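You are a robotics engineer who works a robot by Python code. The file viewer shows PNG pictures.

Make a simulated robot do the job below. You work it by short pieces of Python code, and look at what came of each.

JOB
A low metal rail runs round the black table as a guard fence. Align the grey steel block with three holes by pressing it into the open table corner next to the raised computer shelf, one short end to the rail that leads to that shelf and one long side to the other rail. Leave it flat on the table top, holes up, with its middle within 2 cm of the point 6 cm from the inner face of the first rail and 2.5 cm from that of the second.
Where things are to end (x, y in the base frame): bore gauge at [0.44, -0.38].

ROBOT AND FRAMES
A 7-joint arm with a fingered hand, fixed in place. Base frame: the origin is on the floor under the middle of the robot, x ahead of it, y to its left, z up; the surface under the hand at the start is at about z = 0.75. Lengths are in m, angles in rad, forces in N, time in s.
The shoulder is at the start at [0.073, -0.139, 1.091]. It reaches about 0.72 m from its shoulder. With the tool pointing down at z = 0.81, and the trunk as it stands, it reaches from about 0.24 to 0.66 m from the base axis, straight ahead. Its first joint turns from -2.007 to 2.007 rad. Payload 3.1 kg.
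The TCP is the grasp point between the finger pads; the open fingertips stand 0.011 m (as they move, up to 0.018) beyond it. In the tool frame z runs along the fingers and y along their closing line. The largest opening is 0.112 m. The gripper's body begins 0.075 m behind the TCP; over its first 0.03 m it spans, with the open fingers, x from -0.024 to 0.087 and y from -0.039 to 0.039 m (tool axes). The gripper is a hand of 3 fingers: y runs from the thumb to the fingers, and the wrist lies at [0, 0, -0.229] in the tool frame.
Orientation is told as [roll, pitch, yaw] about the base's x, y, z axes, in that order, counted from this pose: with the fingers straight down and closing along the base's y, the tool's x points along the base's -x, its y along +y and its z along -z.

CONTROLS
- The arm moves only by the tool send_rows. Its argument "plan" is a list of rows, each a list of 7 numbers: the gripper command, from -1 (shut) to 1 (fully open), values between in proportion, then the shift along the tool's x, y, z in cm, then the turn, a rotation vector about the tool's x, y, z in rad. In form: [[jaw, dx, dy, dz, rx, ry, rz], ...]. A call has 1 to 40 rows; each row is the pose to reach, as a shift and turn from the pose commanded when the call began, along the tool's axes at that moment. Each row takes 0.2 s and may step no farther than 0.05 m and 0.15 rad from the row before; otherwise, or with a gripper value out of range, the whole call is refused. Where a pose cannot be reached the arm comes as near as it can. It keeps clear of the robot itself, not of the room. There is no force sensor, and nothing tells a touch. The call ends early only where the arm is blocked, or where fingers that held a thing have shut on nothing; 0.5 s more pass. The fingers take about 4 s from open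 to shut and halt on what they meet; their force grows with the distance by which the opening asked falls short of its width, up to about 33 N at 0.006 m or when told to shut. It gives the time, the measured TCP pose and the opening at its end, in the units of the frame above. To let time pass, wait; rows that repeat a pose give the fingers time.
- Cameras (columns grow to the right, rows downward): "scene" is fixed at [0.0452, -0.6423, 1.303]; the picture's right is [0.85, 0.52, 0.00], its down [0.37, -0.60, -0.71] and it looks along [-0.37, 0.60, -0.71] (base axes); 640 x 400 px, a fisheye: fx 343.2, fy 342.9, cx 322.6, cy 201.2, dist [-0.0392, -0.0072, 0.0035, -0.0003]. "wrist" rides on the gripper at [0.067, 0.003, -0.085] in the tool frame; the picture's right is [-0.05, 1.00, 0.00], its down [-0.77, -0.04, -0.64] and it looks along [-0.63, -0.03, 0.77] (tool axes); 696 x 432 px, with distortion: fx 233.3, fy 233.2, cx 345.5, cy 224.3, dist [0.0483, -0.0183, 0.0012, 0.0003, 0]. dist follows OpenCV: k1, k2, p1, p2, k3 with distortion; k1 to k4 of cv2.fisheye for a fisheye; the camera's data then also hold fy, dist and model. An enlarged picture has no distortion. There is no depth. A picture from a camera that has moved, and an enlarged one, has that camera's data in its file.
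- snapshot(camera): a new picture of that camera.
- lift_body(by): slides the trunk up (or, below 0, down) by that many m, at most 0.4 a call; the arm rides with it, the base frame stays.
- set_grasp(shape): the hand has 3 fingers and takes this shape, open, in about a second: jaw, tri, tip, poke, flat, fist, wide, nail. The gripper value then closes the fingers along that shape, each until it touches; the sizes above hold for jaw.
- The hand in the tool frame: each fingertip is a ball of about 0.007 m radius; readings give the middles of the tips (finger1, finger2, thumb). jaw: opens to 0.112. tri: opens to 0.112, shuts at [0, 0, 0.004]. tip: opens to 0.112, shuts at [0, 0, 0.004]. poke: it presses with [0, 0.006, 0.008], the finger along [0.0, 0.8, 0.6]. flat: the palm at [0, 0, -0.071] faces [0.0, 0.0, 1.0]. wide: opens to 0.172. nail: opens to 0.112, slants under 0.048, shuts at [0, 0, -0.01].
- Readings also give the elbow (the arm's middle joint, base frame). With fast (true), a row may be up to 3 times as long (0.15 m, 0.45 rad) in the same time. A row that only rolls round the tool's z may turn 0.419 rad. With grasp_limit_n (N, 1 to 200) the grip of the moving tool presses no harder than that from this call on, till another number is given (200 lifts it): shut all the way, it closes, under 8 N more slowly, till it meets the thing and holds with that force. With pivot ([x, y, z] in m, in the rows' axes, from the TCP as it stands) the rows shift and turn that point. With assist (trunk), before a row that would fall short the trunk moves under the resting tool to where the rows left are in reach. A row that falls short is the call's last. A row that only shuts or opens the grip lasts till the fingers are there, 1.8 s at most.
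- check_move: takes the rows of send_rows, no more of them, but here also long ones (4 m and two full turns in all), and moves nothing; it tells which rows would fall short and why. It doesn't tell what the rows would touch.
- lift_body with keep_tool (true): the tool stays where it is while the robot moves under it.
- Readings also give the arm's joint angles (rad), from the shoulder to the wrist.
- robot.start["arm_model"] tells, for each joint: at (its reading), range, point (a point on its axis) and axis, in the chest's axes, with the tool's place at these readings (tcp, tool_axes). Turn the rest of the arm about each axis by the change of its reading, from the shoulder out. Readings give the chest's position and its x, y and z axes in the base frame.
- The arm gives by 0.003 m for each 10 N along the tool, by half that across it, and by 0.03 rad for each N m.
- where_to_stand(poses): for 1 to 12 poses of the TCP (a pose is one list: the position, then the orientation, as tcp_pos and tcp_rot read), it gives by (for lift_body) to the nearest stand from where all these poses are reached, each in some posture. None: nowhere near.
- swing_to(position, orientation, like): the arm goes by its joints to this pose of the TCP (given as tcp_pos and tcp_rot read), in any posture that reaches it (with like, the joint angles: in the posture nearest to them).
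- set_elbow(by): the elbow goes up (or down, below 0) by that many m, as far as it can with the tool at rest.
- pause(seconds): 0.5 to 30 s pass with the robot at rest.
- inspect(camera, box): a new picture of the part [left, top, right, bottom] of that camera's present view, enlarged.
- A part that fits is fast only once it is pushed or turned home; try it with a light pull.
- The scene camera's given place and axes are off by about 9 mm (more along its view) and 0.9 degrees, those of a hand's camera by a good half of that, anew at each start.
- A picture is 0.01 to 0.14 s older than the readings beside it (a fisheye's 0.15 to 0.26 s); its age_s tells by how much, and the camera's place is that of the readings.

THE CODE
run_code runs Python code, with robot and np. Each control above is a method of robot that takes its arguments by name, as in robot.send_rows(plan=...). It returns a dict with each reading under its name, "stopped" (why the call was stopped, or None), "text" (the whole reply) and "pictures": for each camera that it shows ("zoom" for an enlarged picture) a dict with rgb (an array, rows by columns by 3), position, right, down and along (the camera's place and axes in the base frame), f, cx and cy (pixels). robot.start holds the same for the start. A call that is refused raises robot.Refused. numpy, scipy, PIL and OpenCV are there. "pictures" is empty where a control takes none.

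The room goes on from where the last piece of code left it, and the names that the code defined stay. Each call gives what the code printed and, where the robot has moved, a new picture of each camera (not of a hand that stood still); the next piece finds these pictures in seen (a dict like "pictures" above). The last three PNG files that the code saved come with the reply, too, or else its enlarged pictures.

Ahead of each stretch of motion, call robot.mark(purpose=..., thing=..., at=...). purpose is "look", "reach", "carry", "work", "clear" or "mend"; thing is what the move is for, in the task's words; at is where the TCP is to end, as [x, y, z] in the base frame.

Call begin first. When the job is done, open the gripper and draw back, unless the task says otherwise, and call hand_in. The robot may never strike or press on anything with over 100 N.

Request:
begin()

```text
The code runs in /workdir/runs/start0.
t: 0.0
tcp_pos: [0.2292, -0.35, 1.019]
tcp_rot: [0.003, -0.003, -0.001]
gripper_width: 0.1119
shape: jaw
fingertips: [[0.0099, 0.0615, 0.0051], [-0.01, 0.0625, 0.0051], [-0.0001, -0.0633, 0.0038]]
joint angles: [1.477, -0.541, 0.08, 2.061, 0.002, 1.0, -2.506]
elbow: [0.105, -0.1834, 1.3469]
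trunk travel left (down, up): [-0.688, 0.302]
chest position: [-0.0007, -0.0013, 1.1106]
chest axes: [[1.0, 0.0, 0.0003], [0.0, 1.0, 0.0011], [-0.0003, -0.0011, 1.0]]
at 0 s; pictures: scene, wrist
```

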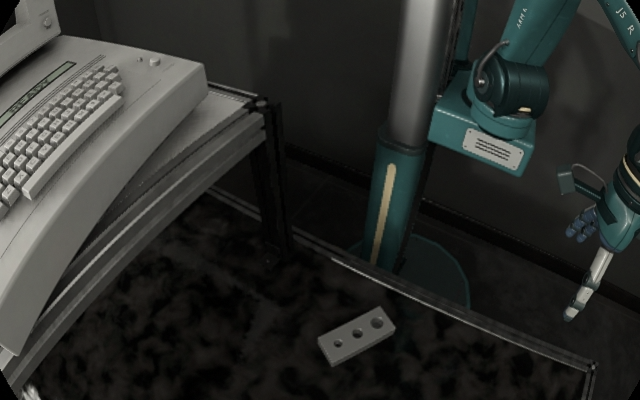

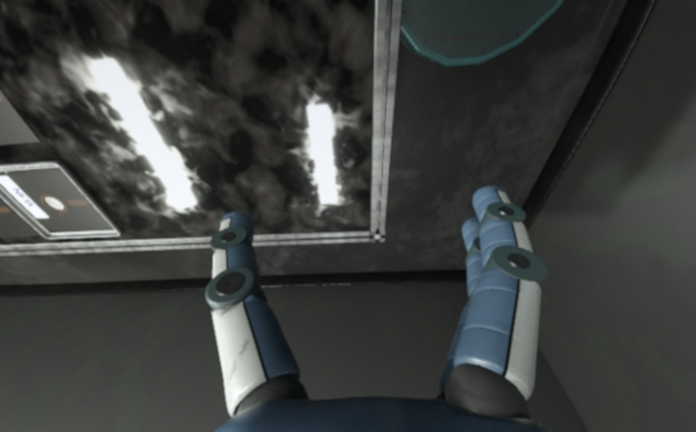

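```python
import numpy as np, cv2
from PIL import Image
s=robot.start
for k,v in s.items():
    if k!='pictures': print(k,v)
for c,p in s['pictures'].items():
    print(c,{k:(v if k!='rgb' else v.shape) for k,v in p.items()})
def save(rgb,name,scale=2,gamma=1.0):
    a=(255*(rgb/255.)**gamma).astype(np.uint8)
    Image.fromarray(a).resize((int(a.shape[1]*scale),int(a.shape[0]*scale)),Image.BICUBIC).save(name)
save(s['pictures']['scene']['rgb'],'scene0.png',2,0.6)
save(s['pictures']['wrist']['rgb'],'wrist0.png',2,0.7)
```

```text
stopped None
text t: 0.0
tcp_pos: [0.2292, -0.35, 1.019]
tcp_rot: [0.003, -0.003, -0.001]
gripper_width: 0.1119
shape: jaw
fingertips: [[0.0099, 0.0615, 0.0051], [-0.01, 0.0625, 0.0051], [-0.0001, -0.0633, 0.0038]]
joint angles: [1.477, -0.541, 0.08, 2.061, 0.002, 1.0, -2.506]
elbow: [0.105, -0.1834, 1.3469]
trunk travel left (down, up): [-0.688, 0.302]
chest position: [-0.0007, -0.0013, 1.1106]
chest axes: [[1.0, 0.0, 0.0003], [0.0, 1.0, 0.0011], [-0.0003, -0.0011, 1.0]]
t 0.0
tcp_pos [0.2292, -0.35, 1.019]
tcp_rot [0.003, -0.003, -0.001]
gripper_width 0.1119
shape jaw
fingertips [[0.0099, 0.0615, 0.0051], [-0.01, 0.0625, 0.0051], [-0.0001, -0.0633, 0.0038]]
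joint angles [1.477, -0.541, 0.08, 2.061, 0.002, 1.0, -2.506]
elbow [0.105, -0.1834, 1.3469]
trunk travel left (down, up) [-0.688, 0.302]
chest position [-0.0007, -0.0013, 1.1106]
chest axes [[1.0, 0.0, 0.0003], [0.0, 1.0, 0.0011], [-0.0003, -0.0011, 1.0]]
arm_model {'at': [1.47602, -0.54088, 0.08029, 2.06193, 0.00105, 0.99938, -2.50682], 'range': [[-1.95477, 1.95477], [-2.35619, 2.35619], [-0.31416, 2.70526], [0.03491, 2.56563], [-2.86234, 2.86234], [-2.00713, 2.00713], [-3.00197, 3.00197]], 'point': [[0.0603, 0.0011, -0.0999], [0.0736, -0.1382, -0.0198], [0.0736, -0.1382, 0.0002], [0.1046, -0.1799, 0.2323], [0.1516, -0.2437, 0.2212], [0.2288, -0.3483, 0.1377], [0.2288, -0.3484, 0.0677]], 'axis': [[-0.0003, -0.0011, -1.0], [-0.0003, -0.0011, -1.0], [0.8047, 0.5937, -0.0009], [0.8047, 0.5937, -0.0009], [0.4992, -0.6774, -0.5403], [0.805, 0.5932, 0.0001], [0.0005, -0.0005, -1.0]], 'slides': [False, False, False, False, False, False, False], 'tcp': [0.2289, -0.3485, -0.091], 'tool_axes': [[-1.0, -0.0003, -0.0005], [-0.0002, 1.0, -0.0005], [0.0005, -0.0005, -1.0]]}
scene {'position': array([ 0.0452, -0.6423,  1.303 ]), 'right': array([0.8517, 0.524 , 0.    ]), 'down': array([ 0.3714, -0.6036, -0.7056]), 'along': array([-0.3697,  0.6009, -0.7086]), 'f': 343.2, 'cx': 322.6, 'cy': 201.2, 'fy': 342.9, 'dist': array([-0.0392, -0.0072,  0.0035, -0.0003]), 'model': 'fisheye', 'age_s': 0.19, 'rgb': (400, 640, 3)}
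wrist {'position': array([ 0.162 , -0.3481,  1.1052]), 'right': array([0.0463, 0.9989, 0.0024]), 'down': array([ 0.77  , -0.0372,  0.6369]), 'along': array([ 0.6363, -0.0277, -0.771 ]), 'f': 233.3, 'cx': 345.5, 'cy': 224.3, 'fy': 233.2, 'dist': array([ 0.0483, -0.0183,  0.0012,  0.0003,  0.    ]), 'model': 'radial', 'age_s': 0.048, 'rgb': (432, 696, 3)}
at 0 s; pictures: scene0.png, wrist0.png
```

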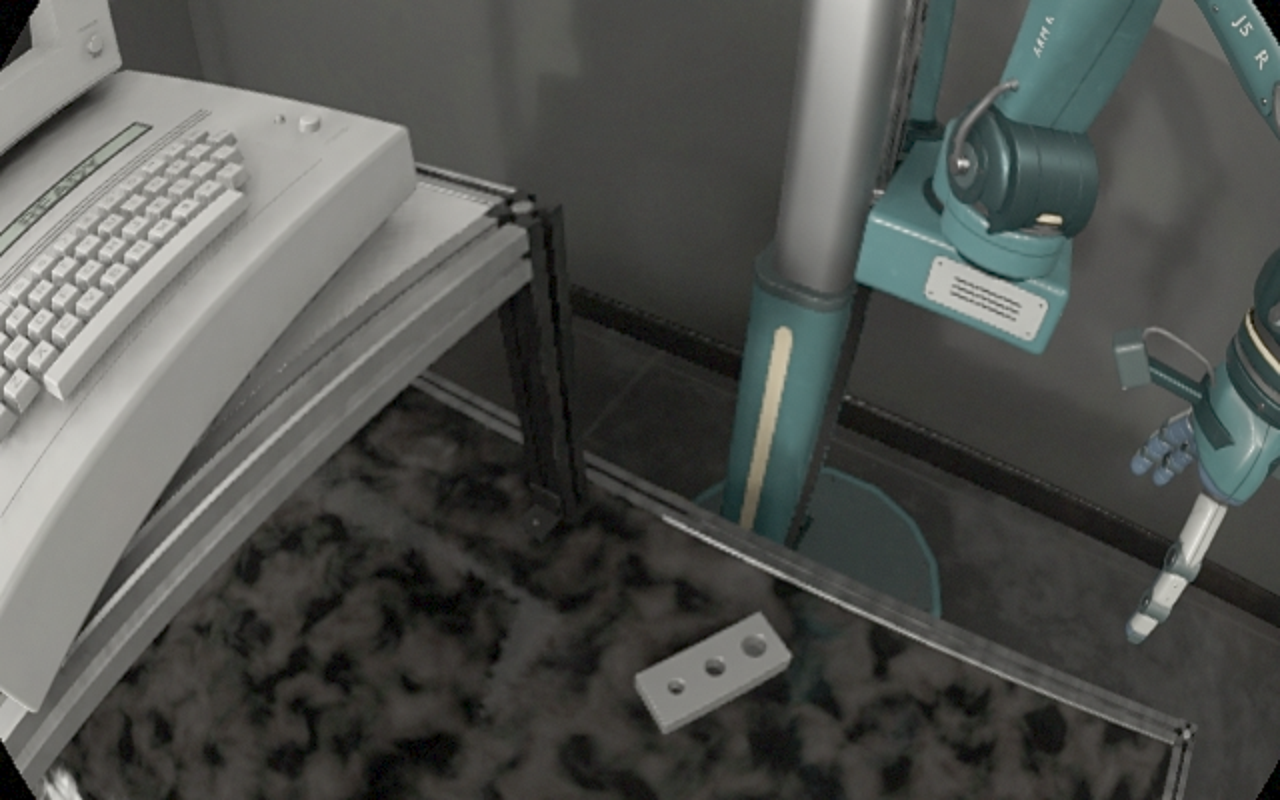

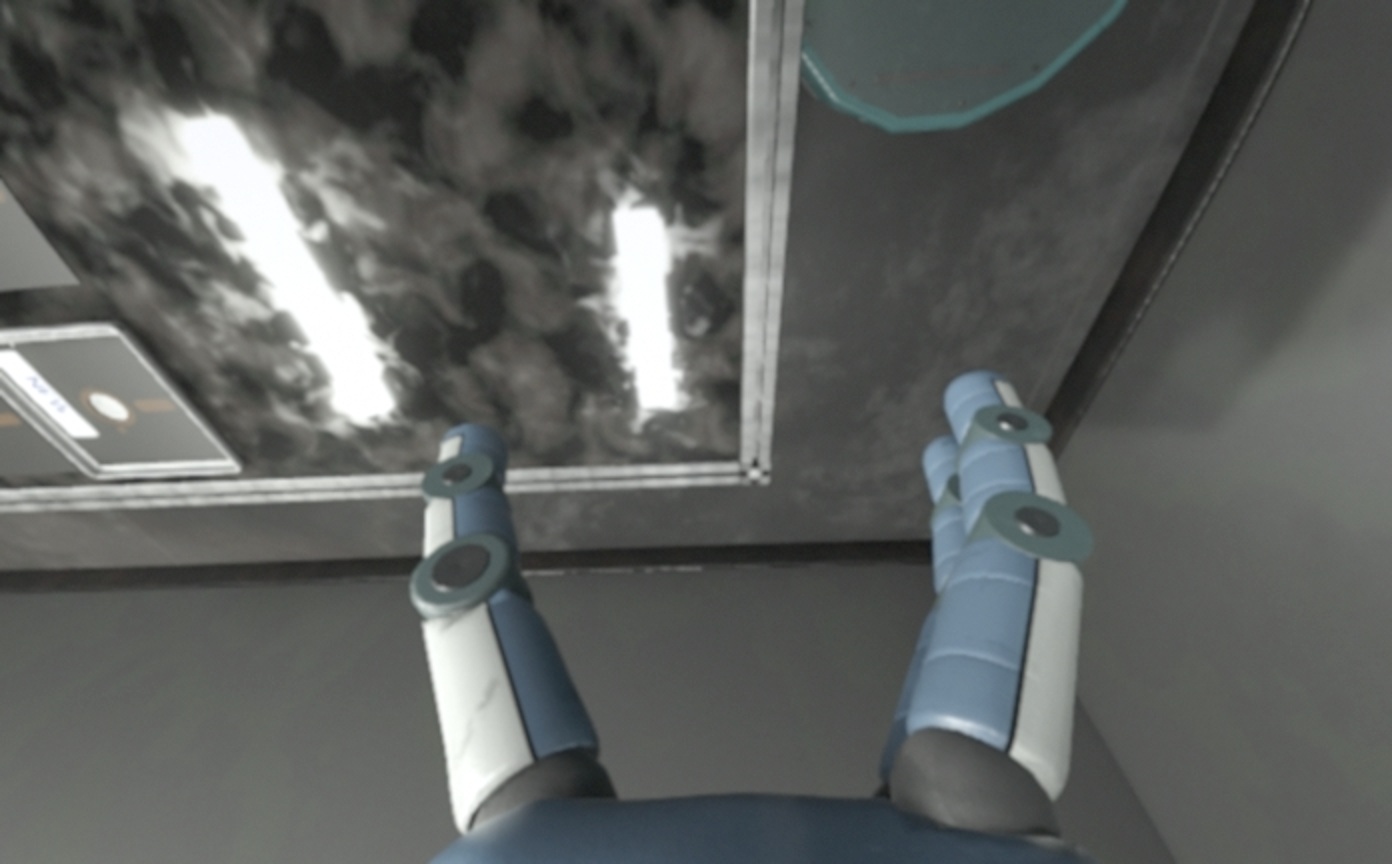

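```python
def ray(p,uv):
    uv=np.array(uv,float).reshape(-1,1,2)
    K=np.array([[p['f'],0,p['cx']],[0,p.get('fy',p['f']),p['cy']],[0,0,1]])
    m=p.get('model')
    if m=='fisheye':
        n=cv2.fisheye.undistortPoints(uv,K,np.array(p['dist'],float))
    elif m=='radial':
        n=cv2.undistortPointsIter(uv,K,np.array(p['dist'],float),None,None,(3,100,1e-9))
    else:
        n=cv2.undistortPoints(uv,K,None)
    n=n.reshape(-1,2)
    d=n[:,:1]*p['right']+n[:,1:]*p['down']+p['along']
    return d/np.linalg.norm(d,axis=1,keepdims=True)
def onz(p,uv,z):
    d=ray(p,uv); t=(z-p['position'][2])/d[:,2]
    return p['position']+d*t[:,None]
def proj(p,P):
    P=np.array(P,float).reshape(-1,3)-p['position']
    C=np.stack([P@p['right'],P@p['down'],P@p['along']],1)
    K=np.array([[p['f'],0,p['cx']],[0,p.get('fy',p['f']),p['cy']],[0,0,1]])
    m=p.get('model')
    if m=='fisheye':
        u,_=cv2.fisheye.projectPoints(C.reshape(-1,1,3),np.zeros(3),np.zeros(3),K,np.array(p['dist'],float))
    else:
        u,_=cv2.projectPoints(C,np.zeros(3),np.zeros(3),K,np.array(p['dist'],float) if m=='radial' else None)
    return u.reshape(-1,2)
np.set_printoptions(precision=4,suppress=True)
S0=s['pictures']['scene'];W0=s['pictures']['wrist']
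for z in (0.75,0.77):
    print(z,'block',onz(S0,np.array([[636,677],[761,612],[792,655],[667,726]])/2,z))
    print('rail scene',onz(S0,np.array([[1185,733],[665,518],[1175,795],[560,520]])/2,z))
    print('rail wrist',onz(W0,np.array([[756,472],[742,462],[750,0],[0,490],[240,470]])/2,z))
r1=robot.inspect(camera='scene',box=[300,285,420,385]); Z1=r1['pictures']['zoom']
r2=robot.inspect(camera='scene',box=[520,320,640,400]); Z2=r2['pictures']['zoom']
r3=robot.inspect(camera='wrist',box=[320,190,440,270]); Z3=r3['pictures']['zoom']
for Z,n in ((Z1,'z1'),(Z2,'z2'),(Z3,'z3')):
    print({k:(v if k!='rgb' else v.shape) for k,v in Z.items()})
    save(Z['rgb'],n+'.png',1,0.6)
```

```text
0.75 block [[-0.0772 -0.4582  0.75  ]
 [-0.014  -0.3464  0.75  ]
 [ 0.03   -0.3722  0.75  ]
 [-0.0313 -0.4837  0.75  ]]
rail scene [[ 0.4687 -0.2894  0.75  ]
 [-0.1427 -0.2998  0.75  ]
 [ 0.4711 -0.3608  0.75  ]
 [-0.2291 -0.3567  0.75  ]]
rail wrist [[ 0.4896 -0.2955  0.75  ]
 [ 0.4752 -0.3102  0.75  ]
 [ 0.1411 -0.3144  0.75  ]
 [ 0.4746 -1.0788  0.75  ]
 [ 0.4604 -0.8097  0.75  ]]
0.77 block [[-0.0728 -0.4649  0.77  ]
 [-0.0119 -0.3571  0.77  ]
 [ 0.0306 -0.382   0.77  ]
 [-0.0286 -0.4895  0.77  ]]
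rail scene [[ 0.4533 -0.3022  0.77  ]
 [-0.1359 -0.3122  0.77  ]
 [ 0.4557 -0.371   0.77  ]
 [-0.2191 -0.3671  0.77  ]]
rail wrist [[ 0.4711 -0.2985  0.77  ]
 [ 0.4575 -0.3123  0.77  ]
 [ 0.1423 -0.3163  0.77  ]
 [ 0.457  -1.0377  0.77  ]
 [ 0.4436 -0.7837  0.77  ]]
{'position': array([ 0.0452, -0.6423,  1.303 ]), 'right': array([0.8517, 0.524 , 0.    ]), 'down': array([ 0.3714, -0.6036, -0.7056]), 'along': array([-0.3697,  0.6009, -0.7086]), 'f': 1577.7, 'cx': 116.8, 'cy': -371.3, 'age_s': 0.19, 'rgb': (640, 640, 3)}
{'position': array([ 0.0452, -0.6423,  1.303 ]), 'right': array([0.8517, 0.524 , 0.    ]), 'down': array([ 0.3714, -0.6036, -0.7056]), 'along': array([-0.3697,  0.6009, -0.7086]), 'f': 371.4, 'cx': -156.6, 'cy': -156.6, 'age_s': 0.19, 'rgb': (640, 640, 3)}
{'position': array([ 0.162 , -0.3481,  1.1052]), 'right': array([0.0463, 0.9989, 0.0024]), 'down': array([ 0.77  , -0.0372,  0.6369]), 'along': array([ 0.6363, -0.0277, -0.771 ]), 'f': 1269.4, 'cx': 162.2, 'cy': 186.4, 'age_s': 0.048, 'rgb': (434, 696, 3)}
at 0 s; pictures: z1.png, z2.png, z3.png
```

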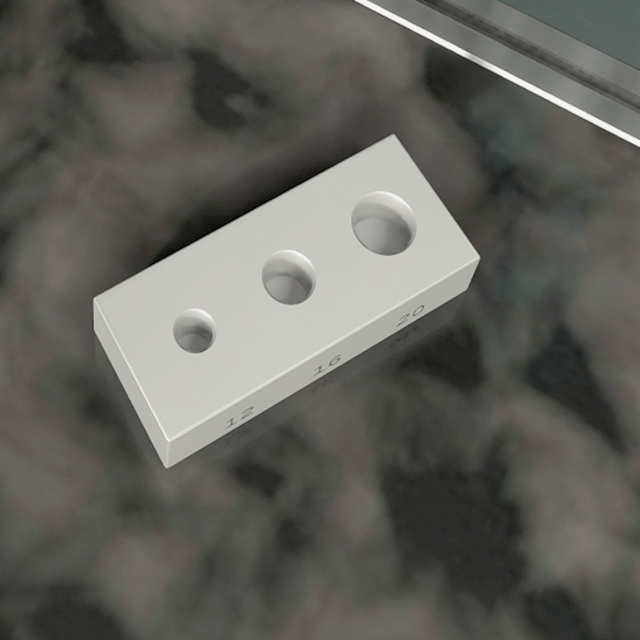

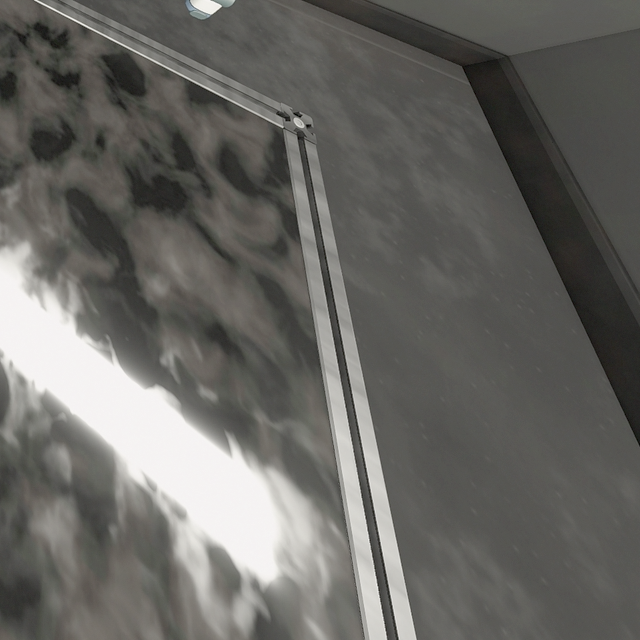

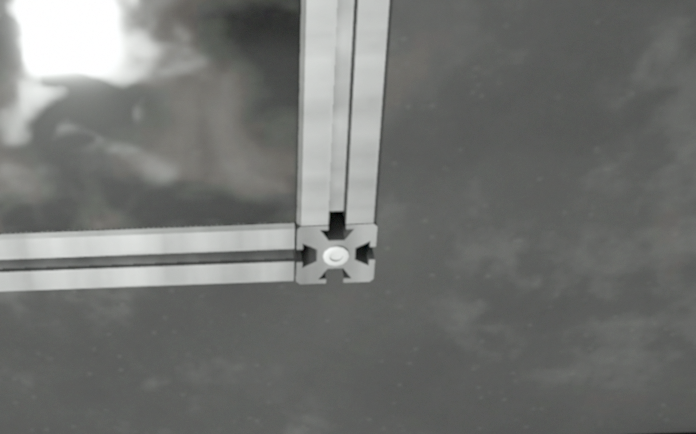

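```python
def tri(obs):
    A=np.zeros((3,3));b=np.zeros(3)
    for p,uv in obs:
        d=ray(p,uv)[0];M=np.eye(3)-np.outer(d,d);A+=M;b+=M@p['position']
    X=np.linalg.solve(A,b)
    return X,[np.linalg.norm(np.cross(X-p['position'],ray(p,uv)[0])) for p,uv in obs]
print(tri([(Z2,[299,123]),(Z3,[335,255])]))
top=np.array([[93,299],[393,133],[481,258],[169,441]])
for z in (0.76,0.77,0.78,0.79):
    P=onz(Z1,top,z); print(z,P.mean(0),[round(np.linalg.norm(P[i]-P[(i+1)%4]),4) for i in range(4)], np.degrees(np.arctan2(*(P[1]-P[0]+P[2]-P[3])[[1,0]])))
    for h in (0.02,0.025,0.03):
        print('  ',h,proj(Z1,P[[0,2,3]]-[0,0,h]).ravel())
r=robot.inspect(camera='scene',box=[250,200,350,290]); Z4=r['pictures']['zoom']
r=robot.inspect(camera='scene',box=[560,345,615,395]); Z5=r['pictures']['zoom']
r=robot.inspect(camera='scene',box=[540,200,640,330]); Z6=r['pictures']['zoom']
for Z,n in ((Z4,'z4'),(Z5,'z5'),(Z6,'z6')):
    save(Z['rgb'],n+'.png',1.5,0.6)
```

```text
(array([ 0.4586, -0.3028,  0.7766]), [np.float64(0.006599395508549169), np.float64(0.006599395508549297)])
0.76 [-0.0223 -0.4195  0.76  ] [np.float64(0.1255), np.float64(0.0527), np.float64(0.1249), np.float64(0.0516)] 60.24267242931209
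   0.02 [ 93.6279 322.2484 471.8809 281.8739 167.6094 461.8412]
   0.025 [ 93.7755 327.8386 469.6586 287.6183 167.266  466.8281]
   0.03 [ 93.9213 333.358  467.4639 293.2913 166.9272 471.7481]
0.77 [-0.0211 -0.4236  0.77  ] [np.float64(0.1232), np.float64(0.0518), np.float64(0.1226), np.float64(0.0507)] 60.24267242931209
   0.02 [ 93.639  322.6704 471.7132 282.3075 167.5835 462.2178]
   0.025 [ 93.7893 328.3594 469.4516 288.1535 167.234  467.2925]
   0.03 [ 93.9376 333.975  467.2186 293.9255 166.8894 472.2979]
0.78 [-0.0198 -0.4277  0.78  ] [np.float64(0.1209), np.float64(0.0508), np.float64(0.1203), np.float64(0.0497)] 60.242672429312094
   0.02 [ 93.6506 323.1081 471.5392 282.7572 167.5566 462.6084]
   0.025 [ 93.8035 328.8994 469.2369 288.7085 167.2009 467.774 ]
   0.03 [ 93.9545 334.6146 466.9642 294.583  166.8501 472.8677]
0.79 [-0.0186 -0.4318  0.79  ] [np.float64(0.1186), np.float64(0.0498), np.float64(0.118), np.float64(0.0488)] 60.24267242931209
   0.02 [ 93.6626 323.5624 471.3586 283.2241 167.5287 463.0138]
   0.025 [ 93.8183 329.4597 469.0141 289.2844 167.1665 468.2736]
   0.03 [ 93.972  335.2782 466.7003 295.2651 166.8094 473.4588]
at 0 s; pictures: z4.png, z5.png, z6.png
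```

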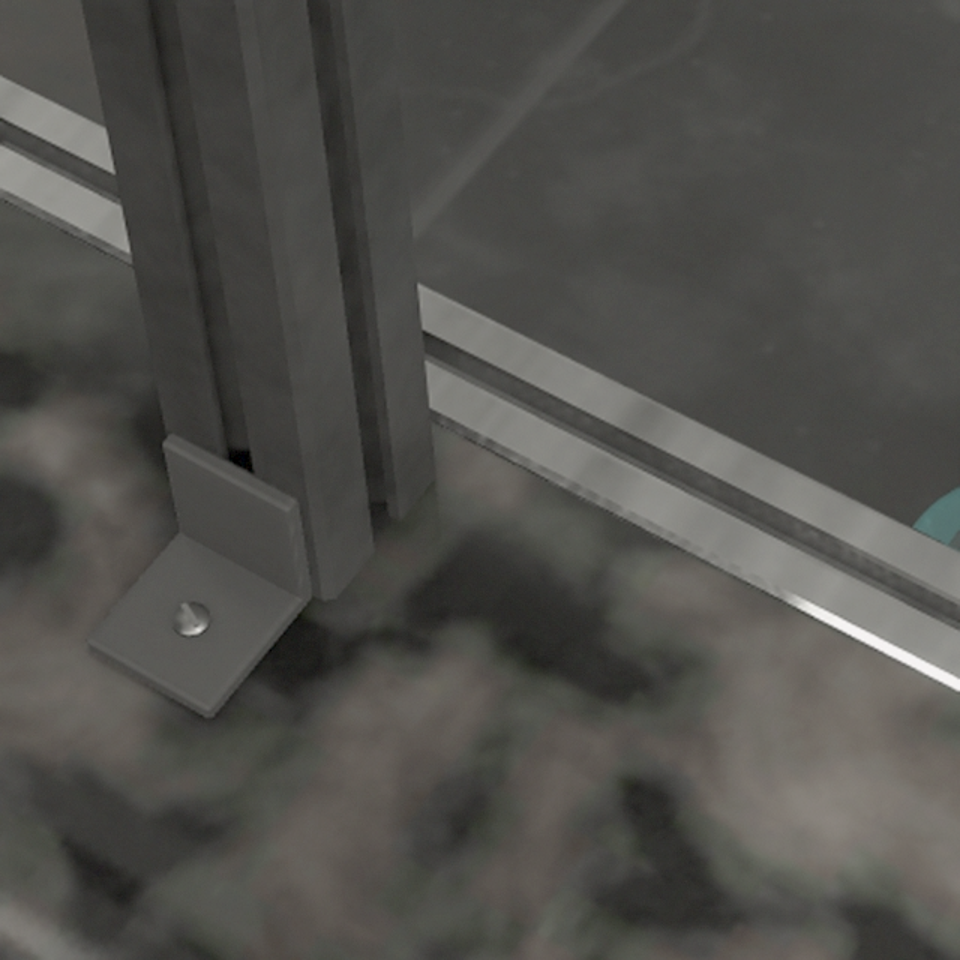

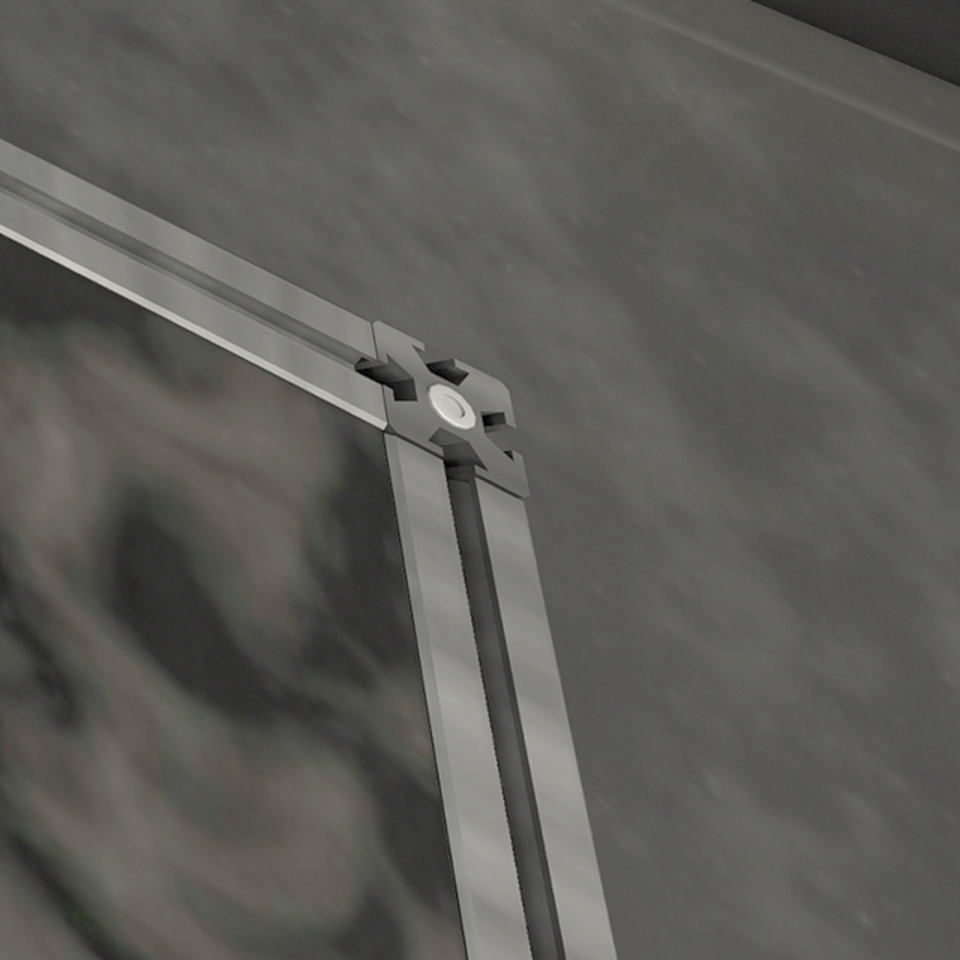

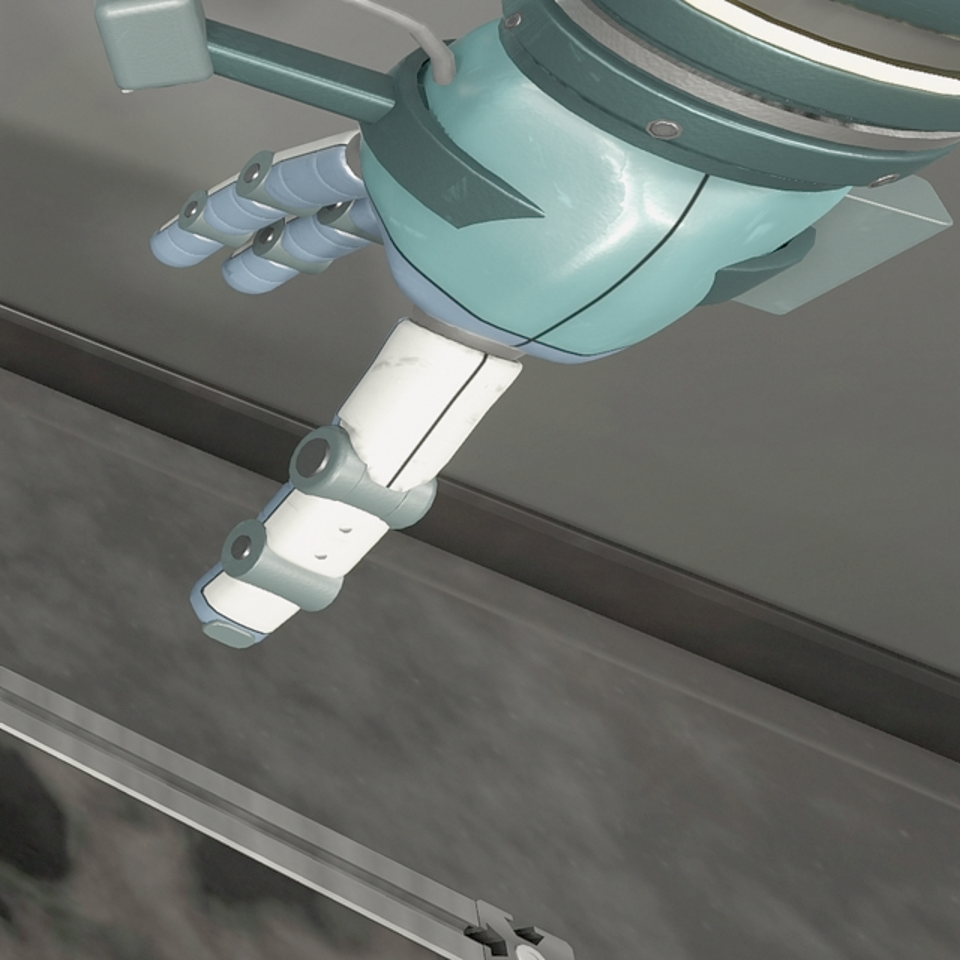

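```python
r=robot.inspect(camera='scene',box=[578,355,604,381]); Z7=r['pictures']['zoom']
r=robot.inspect(camera='scene',box=[280,222,320,262]); Z8=r['pictures']['zoom']
r=robot.inspect(camera='wrist',box=[0,130,200,280]); Z9=r['pictures']['zoom']
for Z,n in ((Z7,'z7'),(Z8,'z8'),(Z9,'z9')):
    print({k:(v if k!='rgb' else v.shape) for k,v in Z.items() if k in('f','cx','cy','rgb')})
    save(Z['rgb'],n+'.png',1.5,0.6)
```

```text
{'f': 2214.1, 'cx': -2390.0, 'cy': -1369.2, 'rgb': (640, 640, 3)}
{'f': 2387.5, 'cx': 479.8, 'cy': 31.8, 'rgb': (640, 640, 3)}
{'f': 682.4, 'cx': 1056.1, 'cy': 274.1, 'rgb': (434, 696, 3)}
at 0 s; pictures: z7.png, z8.png, z9.png
```

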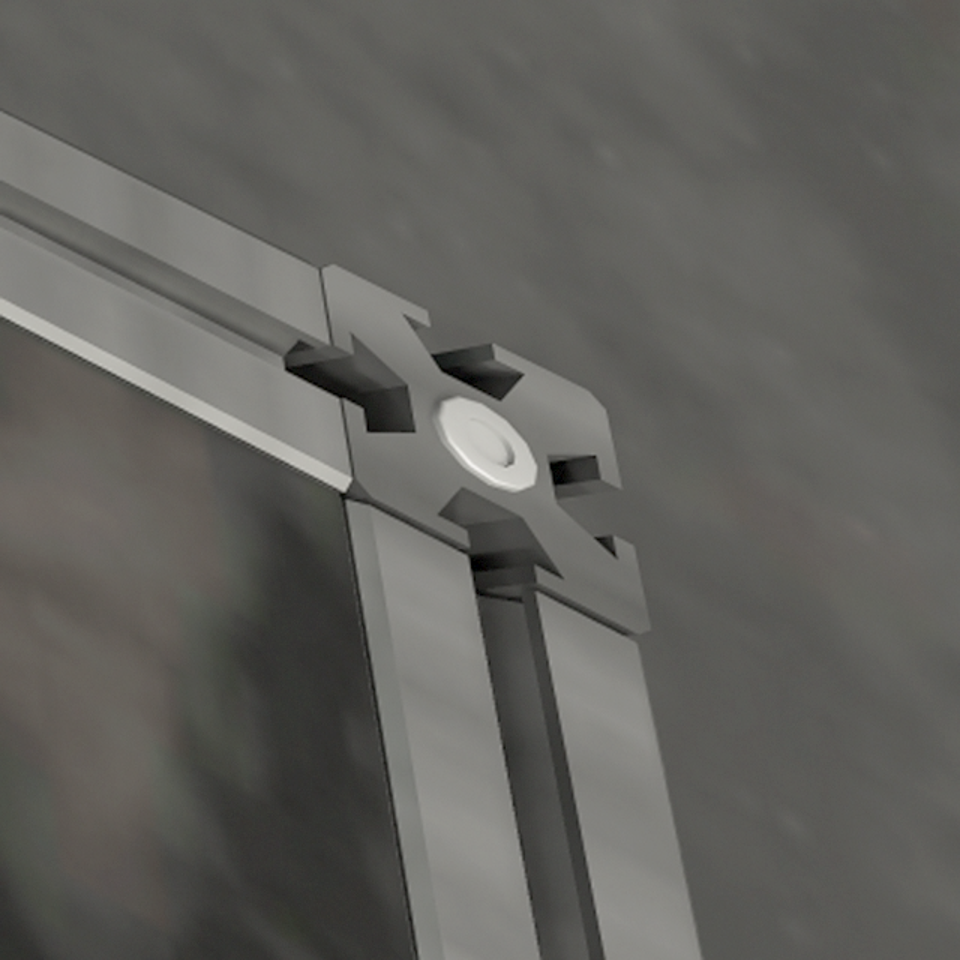

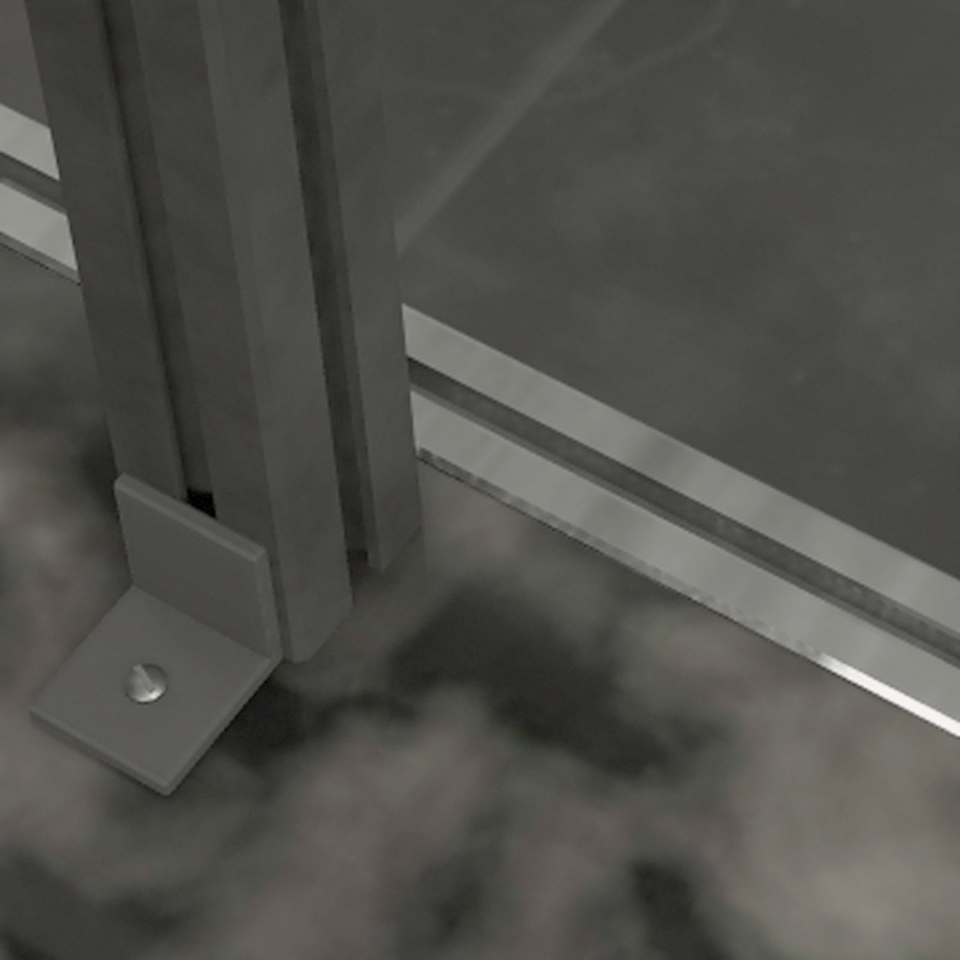

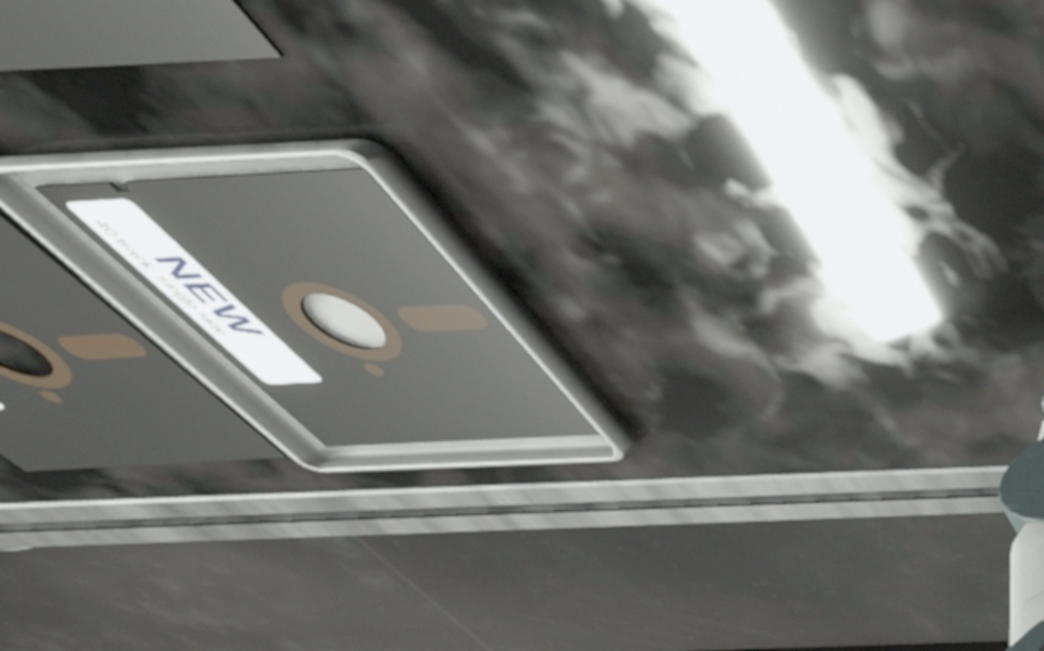

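```python
from scipy.spatial.transform import Rotation as Rot
R0=np.diag([-1.,1,-1])
def Rm(rpy): return Rot.from_euler('xyz',rpy).as_matrix()@R0
cmd={'p':np.array(s['tcp_pos']),'R':Rm(s['tcp_rot']),'g':1.0}
def gval(w): return 2*w/0.112-1
def rows_of(poses):
    out=[]
    for g,p,R in poses:
        d=cmd['R'].T@(np.array(p)-cmd['p'])*100
        rv=Rot.from_matrix(cmd['R'].T@R).as_rotvec()
        out.append([float(g),*map(float,d),*map(float,rv)])
    return out
def ease(n,a=0.25):
    t=np.arange(1,n+1)/n; v=1/(1-a)
    return np.where(t<a,v*t*t/(2*a),np.where(t>1-a,1-v*(1-t)**2/(2*a),v*(t-a/2)))
def line(p,R,g,n):
    rv=Rot.from_matrix(cmd['R'].T@R).as_rotvec()
    return [(cmd['g']+(g-cmd['g'])*u,cmd['p']+(np.array(p)-cmd['p'])*u,cmd['R']@Rot.from_rotvec(rv*u).as_matrix()) for u in ease(n)]
log=[]
def go(poses,**kw):
    r=robot.send_rows(plan=rows_of(poses),**kw)
    g,p,R=poses[-1]; cmd.update(p=np.array(p),R=R,g=g)
    log.append(r); print(r['text']); return r
Rg=Rm([0,0,np.radians(60.2-180)])
P1=line([-0.020,-0.428,0.865],Rg,gval(0.085),20)
print(robot.check_move(plan=rows_of(P1))['text'])
Re=Rm([0,0,-np.pi/2])
print(robot.check_move(plan=rows_of([P1[-1],(0,[-0.02,-0.428,0.765],Rg),(0,[-0.02,-0.428,0.81],Rg),(0,[0.42,-0.40,0.81],Re),(0,[0.44,-0.38,0.765],Re)]))['text'])
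# shelf edge
for z in (0.95,1.0,1.05): print(z,onz(S0,np.array([[525,210],[415,185],[408,128],[35,712]])/2,z))
print(onz(Z4,np.array([[332,598],[437,483]])/1.5,0.755))
```

```text
every row is in reach
fingertips at the last pose, as now bent (base frame): [[0.038, -0.45, 0.861], [0.028, -0.468, 0.861], [-0.076, -0.397, 0.862]]
every row is in reach
fingertips at the last pose, as now bent (base frame): [[0.501, -0.37, 0.76], [0.501, -0.39, 0.76], [0.376, -0.38, 0.761]]
0.95 [[-0.4005 -0.163   0.95  ]
 [-0.5687 -0.1733  0.95  ]
 [-0.7345 -0.0404  0.95  ]
 [-0.3445 -0.8327  0.95  ]]
1.0 [[-0.3374 -0.2309  1.    ]
 [-0.4818 -0.2397  1.    ]
 [-0.6241 -0.1257  1.    ]
 [-0.2893 -0.8057  1.    ]]
1.05 [[-0.2742 -0.2988  1.05  ]
 [-0.3948 -0.3062  1.05  ]
 [-0.5136 -0.2109  1.05  ]
 [-0.2341 -0.7787  1.05  ]]
[[-0.2225 -0.3534  0.755 ]
 [-0.221  -0.3174  0.755 ]]
at 0 s; pictures: scene, wrist
```

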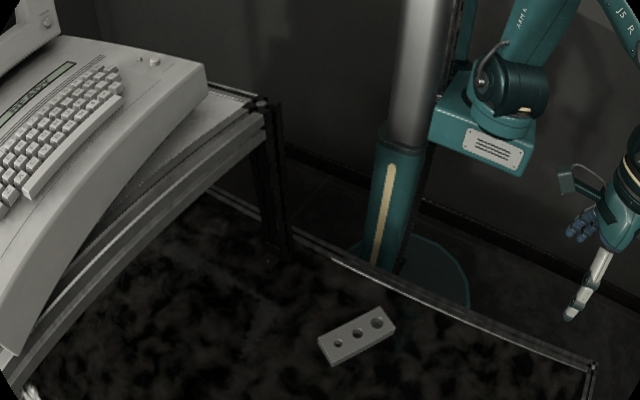

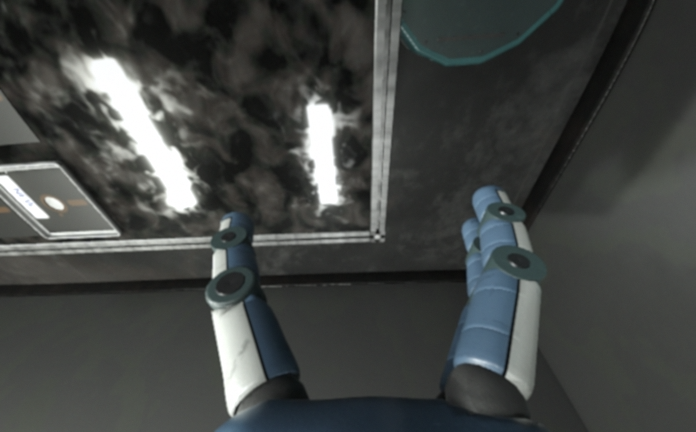

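```python
def zoom(cam,box): return robot.inspect(camera=cam,box=[int(b) for b in box])['pictures']['zoom']
A0=zoom('wrist',[200,0,420,137]); A1=zoom('wrist',[200,130,420,267]); A2=zoom('wrist',[420,160,580,260])
robot.mark(purpose='reach',thing='grey steel block with three holes',at=[-0.020,-0.428,0.765])
r=go(P1); RH=r
W1=r['pictures']['wrist']
save(W1['rgb'],'w1.png',2,0.8)
```

```text
t: 4.5
tcp_pos: [-0.0218, -0.4289, 0.866]
tcp_rot: [-0.003, -0.006, -2.085]
gripper_width: 0.0853
shape: jaw
fingertips: [[0.0102, 0.0484, 0.0041], [-0.0096, 0.0486, 0.0037], [0.0002, -0.0495, 0.0036]]
joint angles: [1.71, 0.065, 0.614, 2.066, -0.009, 0.454, -1.253]
elbow: [0.0064, -0.2996, 1.2851]
joints allow a turn about the tool's z of: [4.538, -1.745]
trunk travel left (down, up): [-0.688, 0.302]
chest position: [-0.0006, -0.0024, 1.1106]
chest axes: [[1.0, 0.0, 0.0012], [0.0, 1.0, 0.0016], [-0.0012, -0.0016, 1.0]]
Traceback (most recent call last):
  File "code6", line 6, in <module>
    W1=r['pictures']['wrist']
       ~~~~~~~~~~~~~^^^^^^^^^
KeyError: 'wrist'
at 4 s; pictures: scene, wrist, 014_zoom.png, 015_zoom.png, 016_zoom.png
```

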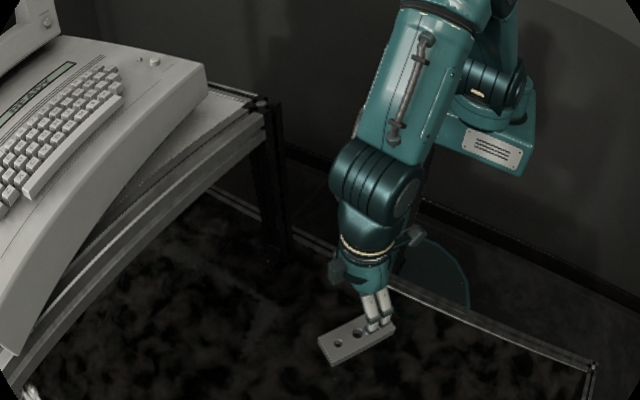

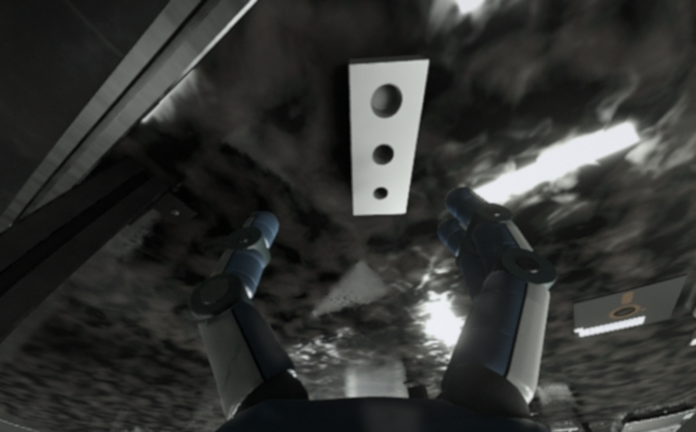

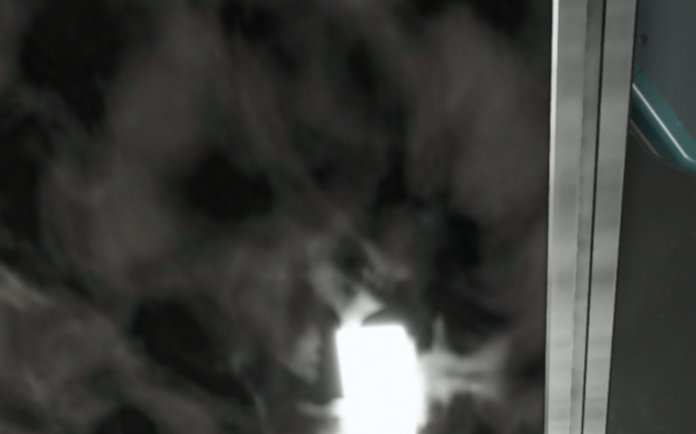

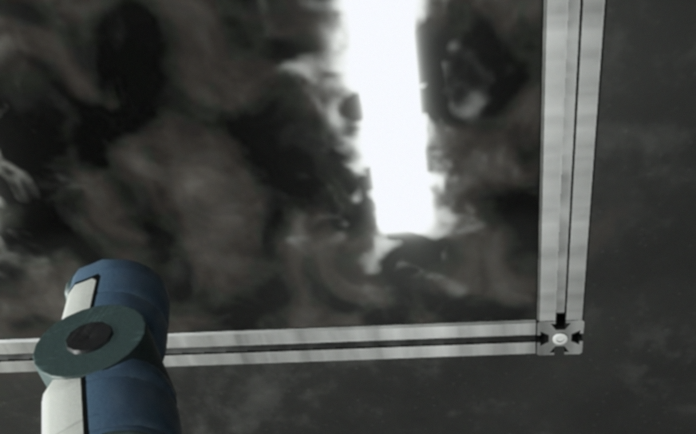

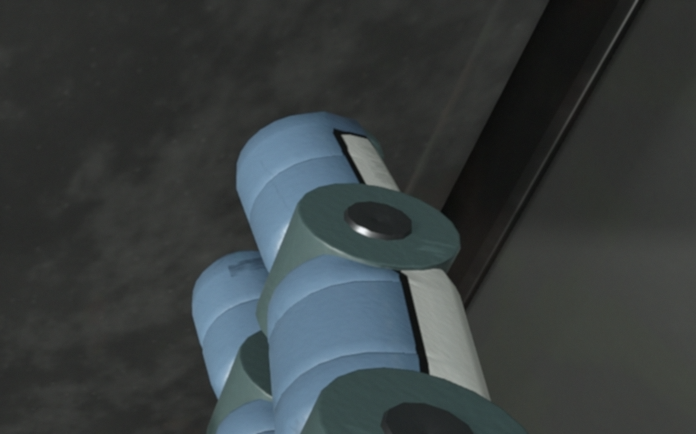

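```python
W1=seen['wrist']; S1=seen['scene']
B1=zoom('wrist',[270,45,500,230])
C1=zoom('scene',[340,280,410,350])
T1=zoom('wrist',[190,160,530,300])
print({k:(v if k!='rgb' else v.shape) for k,v in B1.items()})
save(B1['rgb'],'b1.png',2,0.8); save(C1['rgb'],'c1.png',1.5,0.7); save(T1['rgb'],'t1.png',2,0.5)
```

```text
{'position': array([ 0.0132, -0.373 ,  0.9503]), 'right': array([ 0.8447, -0.5352,  0.0005]), 'down': array([-0.412 , -0.6498,  0.6389]), 'along': array([-0.3416, -0.5398, -0.7693]), 'f': 557.8, 'cx': 256.3, 'cy': 420.4, 'age_s': 0.047, 'rgb': (434, 696, 3)}
at 4 s; pictures: b1.png, c1.png, t1.png
```

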